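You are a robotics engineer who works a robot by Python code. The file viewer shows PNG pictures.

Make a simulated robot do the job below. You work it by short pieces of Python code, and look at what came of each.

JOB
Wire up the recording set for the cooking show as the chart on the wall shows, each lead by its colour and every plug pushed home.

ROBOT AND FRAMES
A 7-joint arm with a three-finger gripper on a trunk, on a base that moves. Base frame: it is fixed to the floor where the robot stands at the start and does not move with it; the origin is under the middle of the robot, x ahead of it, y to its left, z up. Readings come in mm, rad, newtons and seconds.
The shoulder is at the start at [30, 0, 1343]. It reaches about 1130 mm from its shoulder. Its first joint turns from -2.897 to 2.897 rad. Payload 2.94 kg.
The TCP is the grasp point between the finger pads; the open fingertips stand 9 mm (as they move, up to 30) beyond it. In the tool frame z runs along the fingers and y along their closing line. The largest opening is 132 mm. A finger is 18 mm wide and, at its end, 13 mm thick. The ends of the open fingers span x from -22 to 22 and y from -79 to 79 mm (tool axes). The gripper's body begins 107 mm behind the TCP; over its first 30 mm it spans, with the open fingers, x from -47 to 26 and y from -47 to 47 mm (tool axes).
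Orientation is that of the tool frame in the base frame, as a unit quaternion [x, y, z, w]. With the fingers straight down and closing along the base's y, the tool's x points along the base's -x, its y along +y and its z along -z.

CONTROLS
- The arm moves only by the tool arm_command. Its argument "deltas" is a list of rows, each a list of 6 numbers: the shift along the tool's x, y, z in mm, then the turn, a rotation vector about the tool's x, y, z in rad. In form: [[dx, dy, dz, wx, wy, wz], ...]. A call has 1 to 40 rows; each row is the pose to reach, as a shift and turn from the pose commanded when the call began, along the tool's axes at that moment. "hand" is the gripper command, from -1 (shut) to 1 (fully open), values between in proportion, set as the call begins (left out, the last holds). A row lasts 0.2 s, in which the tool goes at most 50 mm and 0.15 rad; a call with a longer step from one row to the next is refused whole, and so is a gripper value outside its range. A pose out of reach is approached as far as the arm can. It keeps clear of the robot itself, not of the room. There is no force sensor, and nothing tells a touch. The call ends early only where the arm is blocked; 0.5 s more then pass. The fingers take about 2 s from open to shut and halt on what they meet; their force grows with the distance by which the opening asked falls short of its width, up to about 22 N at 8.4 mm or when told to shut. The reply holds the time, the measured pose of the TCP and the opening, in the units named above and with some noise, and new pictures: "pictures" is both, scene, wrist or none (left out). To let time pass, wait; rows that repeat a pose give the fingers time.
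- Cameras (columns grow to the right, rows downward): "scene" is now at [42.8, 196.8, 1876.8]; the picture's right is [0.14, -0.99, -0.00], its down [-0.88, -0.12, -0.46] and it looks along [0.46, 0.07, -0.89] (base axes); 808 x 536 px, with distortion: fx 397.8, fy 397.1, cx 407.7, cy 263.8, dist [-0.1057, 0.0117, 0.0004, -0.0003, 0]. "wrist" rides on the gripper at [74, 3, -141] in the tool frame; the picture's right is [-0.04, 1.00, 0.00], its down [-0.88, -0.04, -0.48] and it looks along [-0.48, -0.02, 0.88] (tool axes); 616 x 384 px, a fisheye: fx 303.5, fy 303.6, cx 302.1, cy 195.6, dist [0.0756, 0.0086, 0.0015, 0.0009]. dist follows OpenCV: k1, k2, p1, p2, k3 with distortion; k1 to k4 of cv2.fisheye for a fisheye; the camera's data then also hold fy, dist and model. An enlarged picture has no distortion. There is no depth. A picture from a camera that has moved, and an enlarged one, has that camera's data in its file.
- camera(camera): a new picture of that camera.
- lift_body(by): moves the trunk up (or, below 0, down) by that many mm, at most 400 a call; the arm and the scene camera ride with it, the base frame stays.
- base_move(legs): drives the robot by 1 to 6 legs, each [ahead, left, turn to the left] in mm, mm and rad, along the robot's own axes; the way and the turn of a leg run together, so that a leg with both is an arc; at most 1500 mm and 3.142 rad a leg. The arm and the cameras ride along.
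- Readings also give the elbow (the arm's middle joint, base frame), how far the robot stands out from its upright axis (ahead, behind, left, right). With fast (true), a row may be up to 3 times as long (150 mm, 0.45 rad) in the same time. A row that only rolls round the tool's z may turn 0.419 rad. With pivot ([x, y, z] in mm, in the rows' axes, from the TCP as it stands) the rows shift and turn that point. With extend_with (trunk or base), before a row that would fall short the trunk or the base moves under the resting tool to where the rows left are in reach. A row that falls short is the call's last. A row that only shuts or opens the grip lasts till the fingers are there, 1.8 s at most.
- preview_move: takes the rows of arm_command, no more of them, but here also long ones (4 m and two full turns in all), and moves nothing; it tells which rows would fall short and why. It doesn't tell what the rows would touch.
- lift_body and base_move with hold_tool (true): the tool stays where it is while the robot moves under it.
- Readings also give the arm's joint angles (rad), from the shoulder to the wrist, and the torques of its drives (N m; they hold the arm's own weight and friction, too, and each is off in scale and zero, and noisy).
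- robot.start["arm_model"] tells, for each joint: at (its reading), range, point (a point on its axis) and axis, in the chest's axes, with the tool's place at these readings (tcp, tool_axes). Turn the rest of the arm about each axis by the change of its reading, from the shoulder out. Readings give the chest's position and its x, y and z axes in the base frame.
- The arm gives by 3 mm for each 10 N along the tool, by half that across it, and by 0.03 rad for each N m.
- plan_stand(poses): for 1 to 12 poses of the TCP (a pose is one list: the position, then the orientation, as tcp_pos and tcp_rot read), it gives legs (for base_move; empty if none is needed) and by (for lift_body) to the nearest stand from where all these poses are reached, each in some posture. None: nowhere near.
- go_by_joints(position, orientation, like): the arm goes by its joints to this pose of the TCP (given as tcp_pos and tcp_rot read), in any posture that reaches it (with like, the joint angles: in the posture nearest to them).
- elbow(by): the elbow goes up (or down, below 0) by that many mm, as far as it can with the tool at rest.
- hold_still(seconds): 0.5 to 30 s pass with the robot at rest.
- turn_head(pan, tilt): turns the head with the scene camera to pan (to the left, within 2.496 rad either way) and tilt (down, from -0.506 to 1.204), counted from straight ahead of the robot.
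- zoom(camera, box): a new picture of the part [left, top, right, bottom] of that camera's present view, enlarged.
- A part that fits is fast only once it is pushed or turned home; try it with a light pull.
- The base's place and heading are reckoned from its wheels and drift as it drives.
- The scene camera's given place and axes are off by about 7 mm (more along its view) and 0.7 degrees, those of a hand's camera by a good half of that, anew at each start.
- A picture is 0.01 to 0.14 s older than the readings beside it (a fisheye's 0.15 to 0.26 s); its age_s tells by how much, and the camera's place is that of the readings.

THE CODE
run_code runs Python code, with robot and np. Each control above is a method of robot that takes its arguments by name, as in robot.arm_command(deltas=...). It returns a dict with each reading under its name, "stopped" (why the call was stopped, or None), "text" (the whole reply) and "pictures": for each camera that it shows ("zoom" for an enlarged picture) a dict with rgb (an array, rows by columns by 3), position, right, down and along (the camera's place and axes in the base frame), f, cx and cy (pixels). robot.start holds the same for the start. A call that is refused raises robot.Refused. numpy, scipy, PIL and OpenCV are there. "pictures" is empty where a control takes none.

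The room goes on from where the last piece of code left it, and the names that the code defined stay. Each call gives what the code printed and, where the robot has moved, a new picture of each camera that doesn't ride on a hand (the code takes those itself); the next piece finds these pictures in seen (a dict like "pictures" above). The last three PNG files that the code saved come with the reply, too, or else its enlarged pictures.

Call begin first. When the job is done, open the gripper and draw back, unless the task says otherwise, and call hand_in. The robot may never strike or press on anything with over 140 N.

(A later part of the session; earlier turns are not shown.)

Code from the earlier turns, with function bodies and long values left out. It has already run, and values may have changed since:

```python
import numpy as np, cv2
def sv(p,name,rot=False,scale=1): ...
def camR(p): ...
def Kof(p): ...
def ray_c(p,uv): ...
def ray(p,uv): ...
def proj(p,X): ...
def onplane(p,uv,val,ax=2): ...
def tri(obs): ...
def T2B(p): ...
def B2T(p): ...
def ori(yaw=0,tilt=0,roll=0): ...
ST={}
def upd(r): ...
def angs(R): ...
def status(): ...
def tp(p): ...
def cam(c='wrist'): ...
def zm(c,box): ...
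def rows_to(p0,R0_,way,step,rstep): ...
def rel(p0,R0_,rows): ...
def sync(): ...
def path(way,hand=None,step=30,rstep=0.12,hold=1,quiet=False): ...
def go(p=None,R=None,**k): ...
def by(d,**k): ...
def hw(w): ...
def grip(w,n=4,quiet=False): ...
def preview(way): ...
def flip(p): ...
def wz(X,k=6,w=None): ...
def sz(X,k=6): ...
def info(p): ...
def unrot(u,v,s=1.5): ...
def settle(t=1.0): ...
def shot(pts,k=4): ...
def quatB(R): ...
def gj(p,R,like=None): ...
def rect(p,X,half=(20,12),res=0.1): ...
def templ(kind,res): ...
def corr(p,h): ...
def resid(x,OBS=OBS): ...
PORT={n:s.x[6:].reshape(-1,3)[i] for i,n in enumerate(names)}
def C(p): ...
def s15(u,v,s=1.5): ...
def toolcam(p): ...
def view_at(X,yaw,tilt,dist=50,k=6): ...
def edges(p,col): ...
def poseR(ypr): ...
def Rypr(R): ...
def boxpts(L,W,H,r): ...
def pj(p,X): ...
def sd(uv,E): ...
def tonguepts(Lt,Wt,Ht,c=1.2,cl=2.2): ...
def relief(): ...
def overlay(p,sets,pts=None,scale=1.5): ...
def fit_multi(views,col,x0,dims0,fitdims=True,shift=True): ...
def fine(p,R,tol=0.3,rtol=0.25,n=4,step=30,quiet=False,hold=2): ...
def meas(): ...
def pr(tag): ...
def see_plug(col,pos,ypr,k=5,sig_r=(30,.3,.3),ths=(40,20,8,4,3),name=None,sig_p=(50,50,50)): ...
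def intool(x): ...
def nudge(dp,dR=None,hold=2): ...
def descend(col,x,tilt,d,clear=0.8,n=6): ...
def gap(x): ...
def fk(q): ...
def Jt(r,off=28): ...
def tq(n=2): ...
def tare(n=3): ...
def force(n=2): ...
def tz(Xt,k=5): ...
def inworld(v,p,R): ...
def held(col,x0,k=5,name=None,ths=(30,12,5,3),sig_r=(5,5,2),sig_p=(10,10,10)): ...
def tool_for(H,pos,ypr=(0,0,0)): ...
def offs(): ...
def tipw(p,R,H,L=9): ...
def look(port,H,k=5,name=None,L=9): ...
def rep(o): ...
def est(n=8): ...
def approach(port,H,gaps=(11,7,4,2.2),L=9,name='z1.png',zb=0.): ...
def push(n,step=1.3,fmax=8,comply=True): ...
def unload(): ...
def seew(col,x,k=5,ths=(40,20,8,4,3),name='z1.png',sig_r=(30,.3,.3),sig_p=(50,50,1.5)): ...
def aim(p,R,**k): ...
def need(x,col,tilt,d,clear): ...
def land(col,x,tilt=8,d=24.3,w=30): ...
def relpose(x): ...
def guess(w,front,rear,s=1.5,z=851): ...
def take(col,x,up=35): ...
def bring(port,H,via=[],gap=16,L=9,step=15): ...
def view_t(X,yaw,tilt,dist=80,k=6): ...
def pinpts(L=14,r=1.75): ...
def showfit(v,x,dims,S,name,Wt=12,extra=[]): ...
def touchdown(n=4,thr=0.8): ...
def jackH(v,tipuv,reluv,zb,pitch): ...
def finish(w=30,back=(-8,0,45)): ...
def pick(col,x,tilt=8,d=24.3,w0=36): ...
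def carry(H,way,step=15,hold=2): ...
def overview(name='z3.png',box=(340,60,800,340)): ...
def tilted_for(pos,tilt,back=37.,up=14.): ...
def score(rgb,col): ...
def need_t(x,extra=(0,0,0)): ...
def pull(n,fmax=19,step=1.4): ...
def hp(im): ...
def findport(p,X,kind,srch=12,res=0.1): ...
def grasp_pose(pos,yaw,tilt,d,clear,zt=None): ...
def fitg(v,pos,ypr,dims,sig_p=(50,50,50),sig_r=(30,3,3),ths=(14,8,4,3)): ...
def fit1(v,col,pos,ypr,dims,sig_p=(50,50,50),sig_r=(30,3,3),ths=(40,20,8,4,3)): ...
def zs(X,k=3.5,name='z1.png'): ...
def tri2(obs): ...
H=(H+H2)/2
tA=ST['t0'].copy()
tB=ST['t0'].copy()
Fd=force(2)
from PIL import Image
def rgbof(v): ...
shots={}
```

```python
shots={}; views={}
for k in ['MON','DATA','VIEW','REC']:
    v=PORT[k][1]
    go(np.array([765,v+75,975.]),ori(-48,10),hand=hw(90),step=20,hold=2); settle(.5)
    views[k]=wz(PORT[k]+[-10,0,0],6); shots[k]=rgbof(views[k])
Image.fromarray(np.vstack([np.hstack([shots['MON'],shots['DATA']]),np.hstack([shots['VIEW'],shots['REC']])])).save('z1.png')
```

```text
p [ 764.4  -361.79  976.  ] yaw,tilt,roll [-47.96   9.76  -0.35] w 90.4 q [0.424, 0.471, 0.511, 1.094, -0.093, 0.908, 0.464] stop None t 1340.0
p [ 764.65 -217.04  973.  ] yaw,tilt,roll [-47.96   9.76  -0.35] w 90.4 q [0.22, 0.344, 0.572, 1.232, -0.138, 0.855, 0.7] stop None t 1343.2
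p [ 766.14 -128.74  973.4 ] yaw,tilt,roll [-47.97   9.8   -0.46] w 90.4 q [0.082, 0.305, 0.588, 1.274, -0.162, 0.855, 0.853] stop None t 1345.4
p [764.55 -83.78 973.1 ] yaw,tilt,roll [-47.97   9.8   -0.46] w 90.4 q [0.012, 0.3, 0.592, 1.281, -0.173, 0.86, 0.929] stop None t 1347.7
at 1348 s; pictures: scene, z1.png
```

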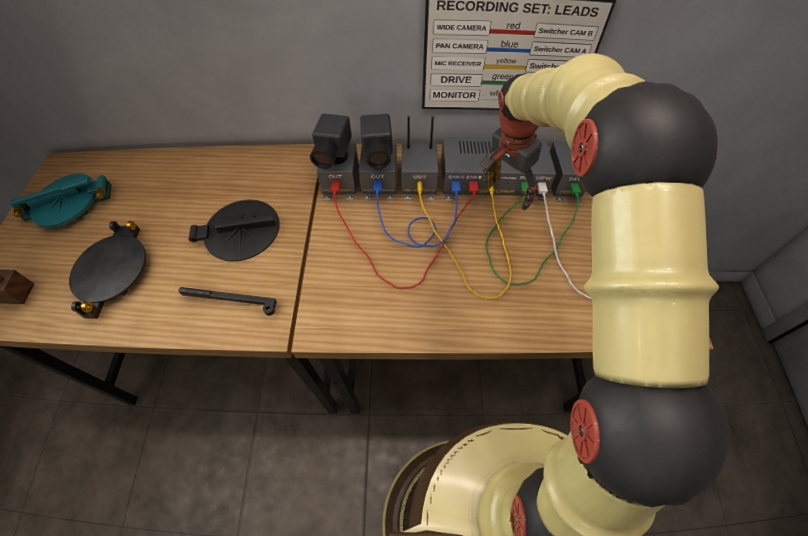

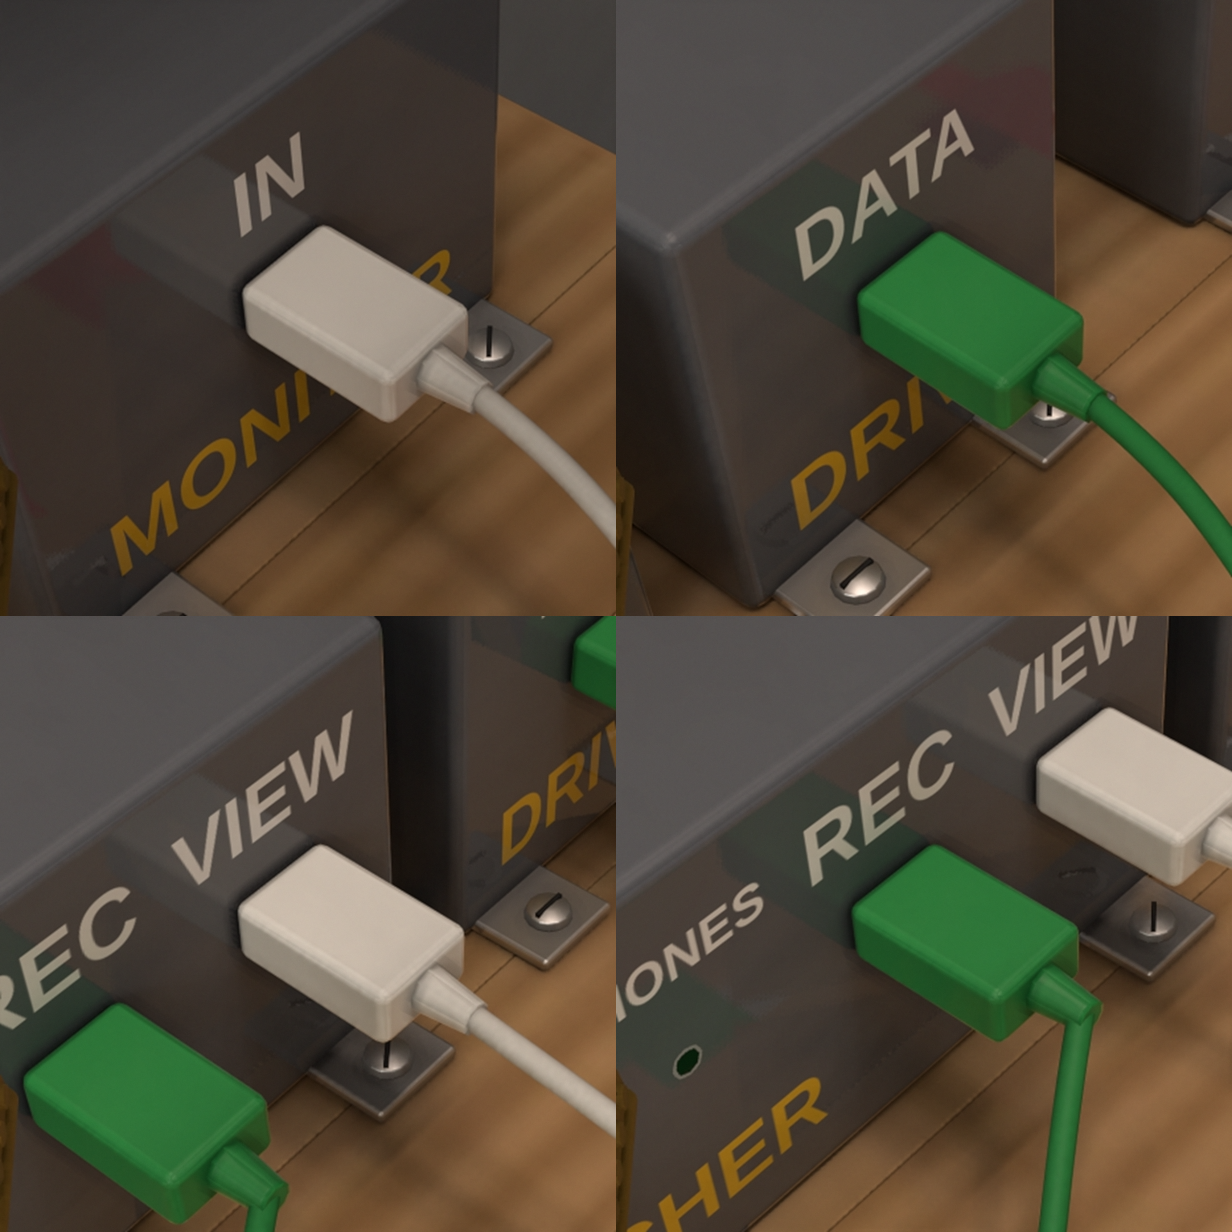

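```python
for k,u,dv,yw in [('MIC',765,75,-48),('CAMB',760,75,-46),('CAMA',745,75,-42),('RX',715,80,-35),('PAN',705,75,-30),('WIDE',705,70,-28)]:
    v=PORT[k][1]
    go(np.array([u,v+dv,975. if u>730 else 960.]),ori(yw,10 if u>730 else 16),hand=hw(75),step=20,hold=2); settle(.5)
    views[k]=wz(PORT[k]+[-10,0,0],6); shots[k]=rgbof(views[k])
Image.fromarray(np.vstack([np.hstack([shots['MIC'],shots['CAMB'],shots['CAMA']]),np.hstack([shots['RX'],shots['PAN'],shots['WIDE']])])).save('z1.png')
```

```text
p [764.23   9.41 974.1 ] yaw,tilt,roll [-48.1    9.97  -0.64] w 74.5 q [-0.134, 0.314, 0.585, 1.267, -0.19, 0.89, 1.082] stop None t 1349.7
p [761.26  57.44 972.9 ] yaw,tilt,roll [-46.13   9.9   -0.22] w 74.5 q [-0.204, 0.319, 0.581, 1.26, -0.188, 0.894, 1.119] stop None t 1351.4
p [746.65 102.27 972.2 ] yaw,tilt,roll [-42.19   9.86  -0.45] w 74.5 q [-0.278, 0.305, 0.588, 1.279, -0.195, 0.888, 1.129] stop None t 1353.0
p [715.52 202.46 958.9 ] yaw,tilt,roll [-35.36  15.66  -0.32] w 74.5 q [-0.473, 0.284, 0.63, 1.306, -0.337, 0.817, 1.307] stop None t 1355.3
p [706.56 310.02 959.9 ] yaw,tilt,roll [-30.2   15.66  -0.44] w 74.5 q [-0.62, 0.398, 0.576, 1.185, -0.326, 0.895, 1.34] stop None t 1357.6
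p [708.46 412.96 957.8 ] yaw,tilt,roll [-28.42  15.59  -0.23] w 74.5 q [-0.733, 0.585, 0.478, 0.991, -0.305, 1.011, 1.381] stop None t 1360.0
at 1360 s; pictures: scene, z1.png
```

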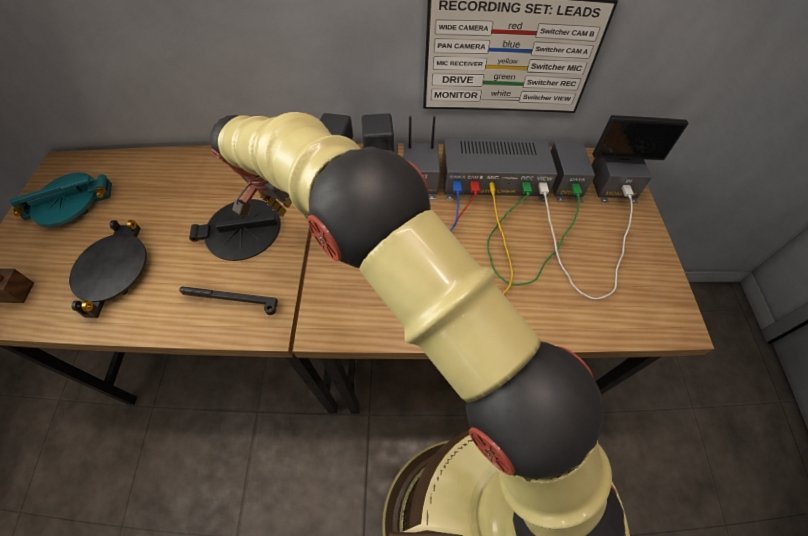

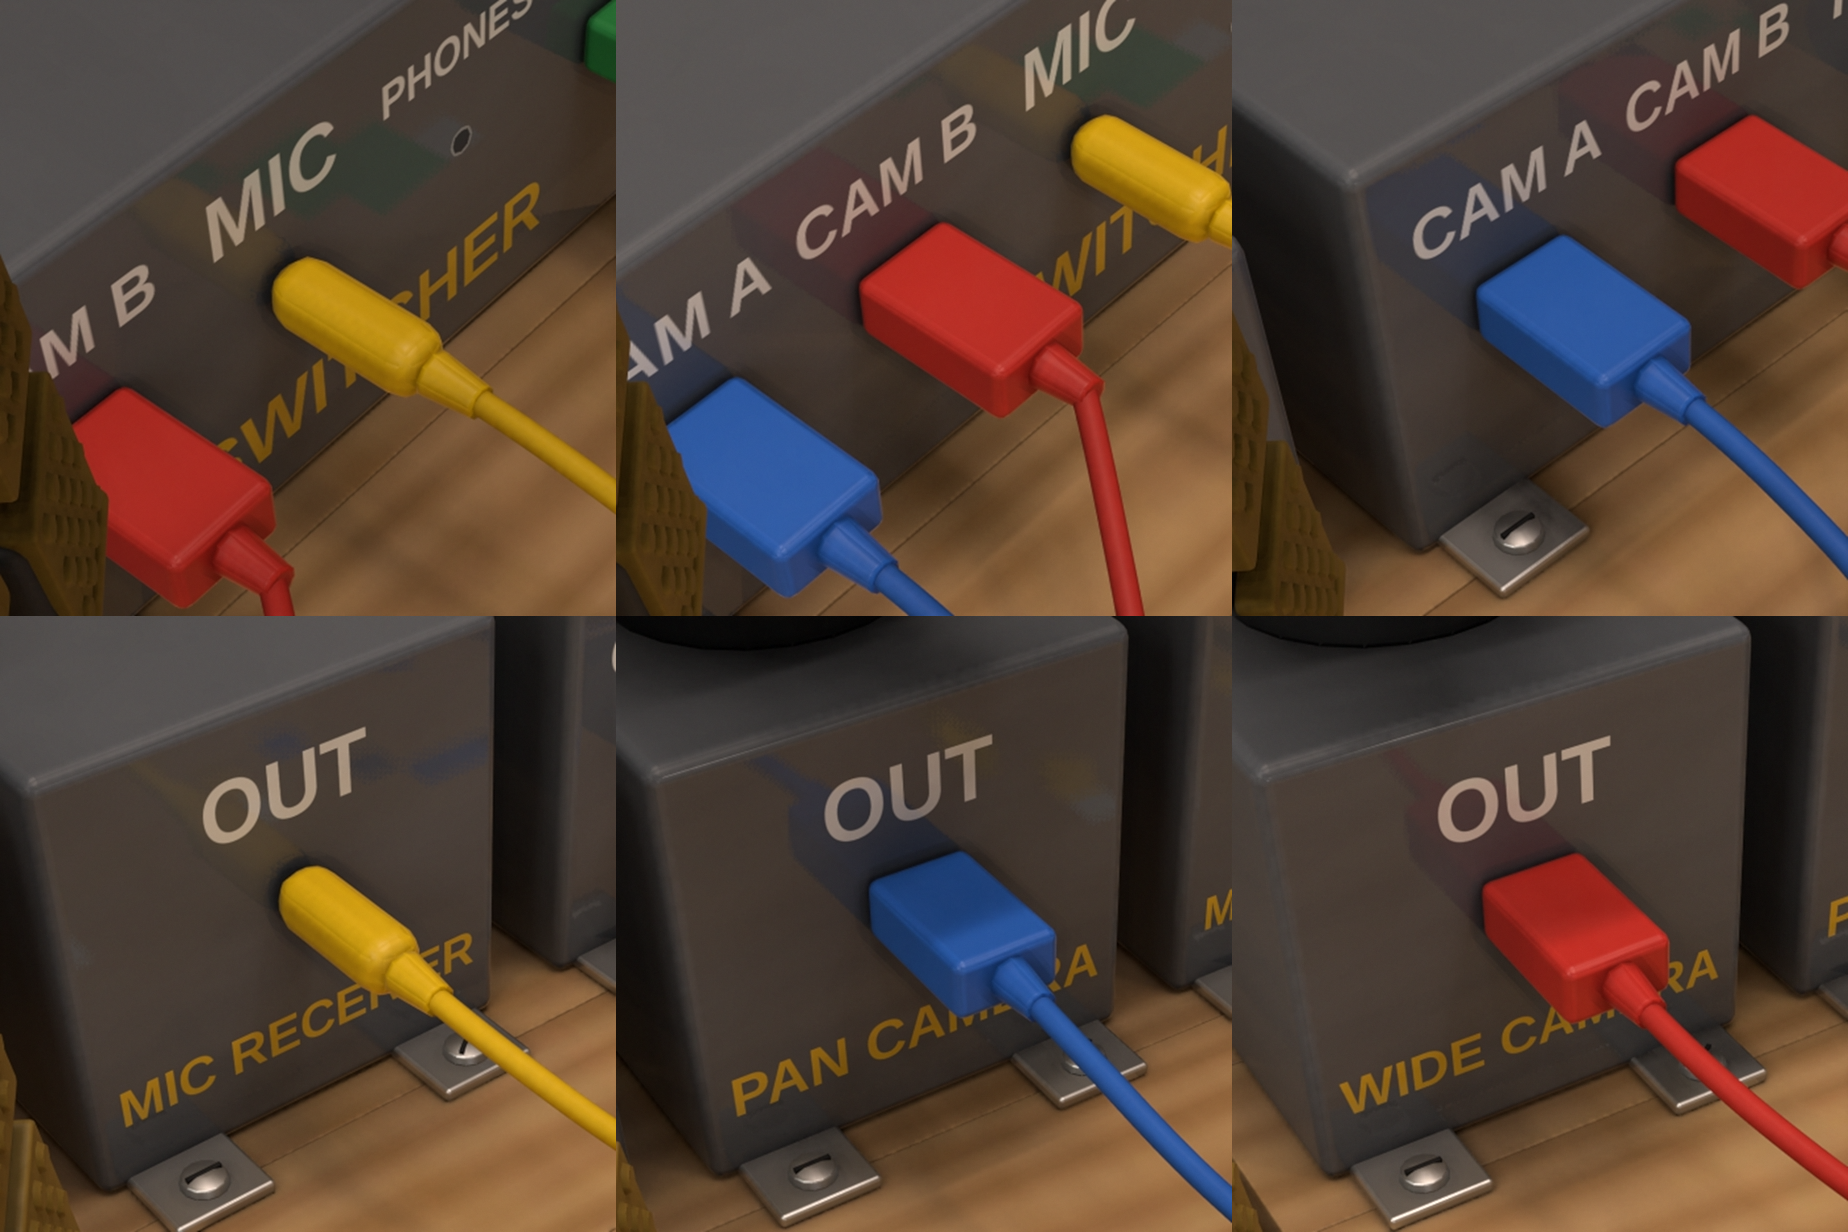

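```python
path([(np.array([640,330,1120.]),ori(-20,8)),(np.array([600,-50,1200.]),ori(-20,8)),(np.array([430,-480,1250.]),ori(-45,5))],step=30,hold=2)
grip(132,n=6,quiet=True); settle(2); status()
sv(zm('scene',(290,90,710,360)),'z1.png'); sv(zm('scene',(410,0,630,125)),'z2.png')
```

```text
p [ 431.08 -481.94 1251.5 ] yaw,tilt,roll [-45.04   4.96  -0.21] w 74.5 q [0.93, -0.019, 0.36, 1.375, 0.01, 1.335, -0.15] stop None t 1369.2
p [ 431.47 -480.18 1251.3 ] yaw,tilt,roll [-44.93   4.6   -0.2 ] w 132.0 q [0.932, -0.016, 0.36, 1.374, 0.01, 1.342, -0.15] stop None t 1374.1
at 1374 s; pictures: scene, z1.png, z2.png
```

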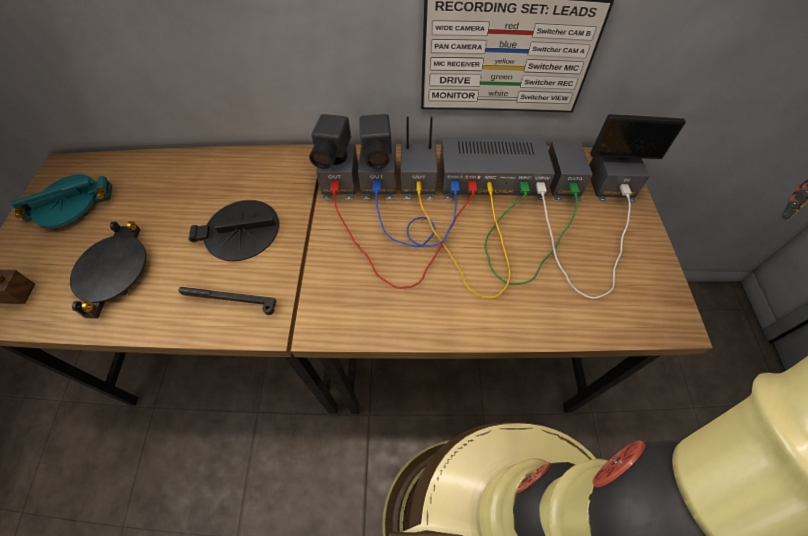

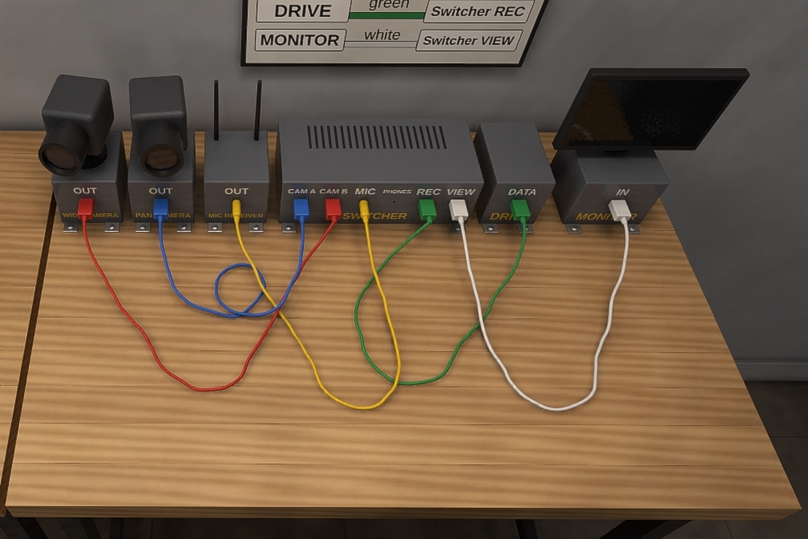

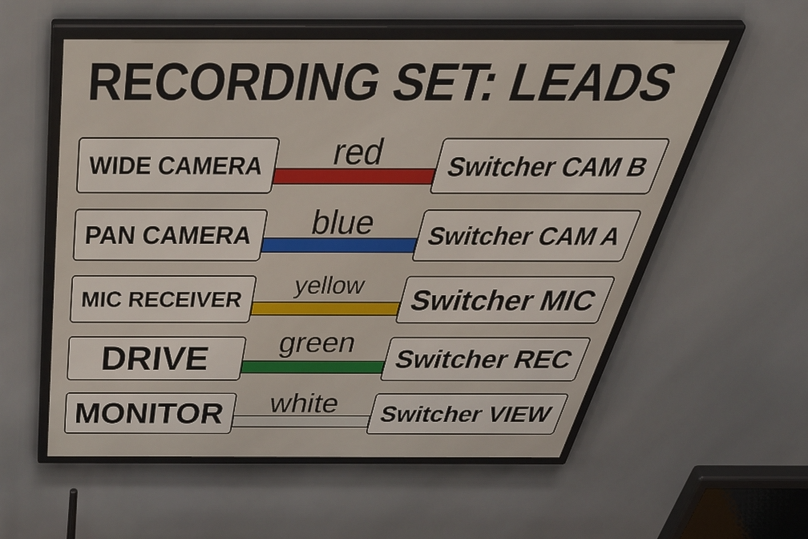

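Request:
hand_in()

```text
Handed in.
```

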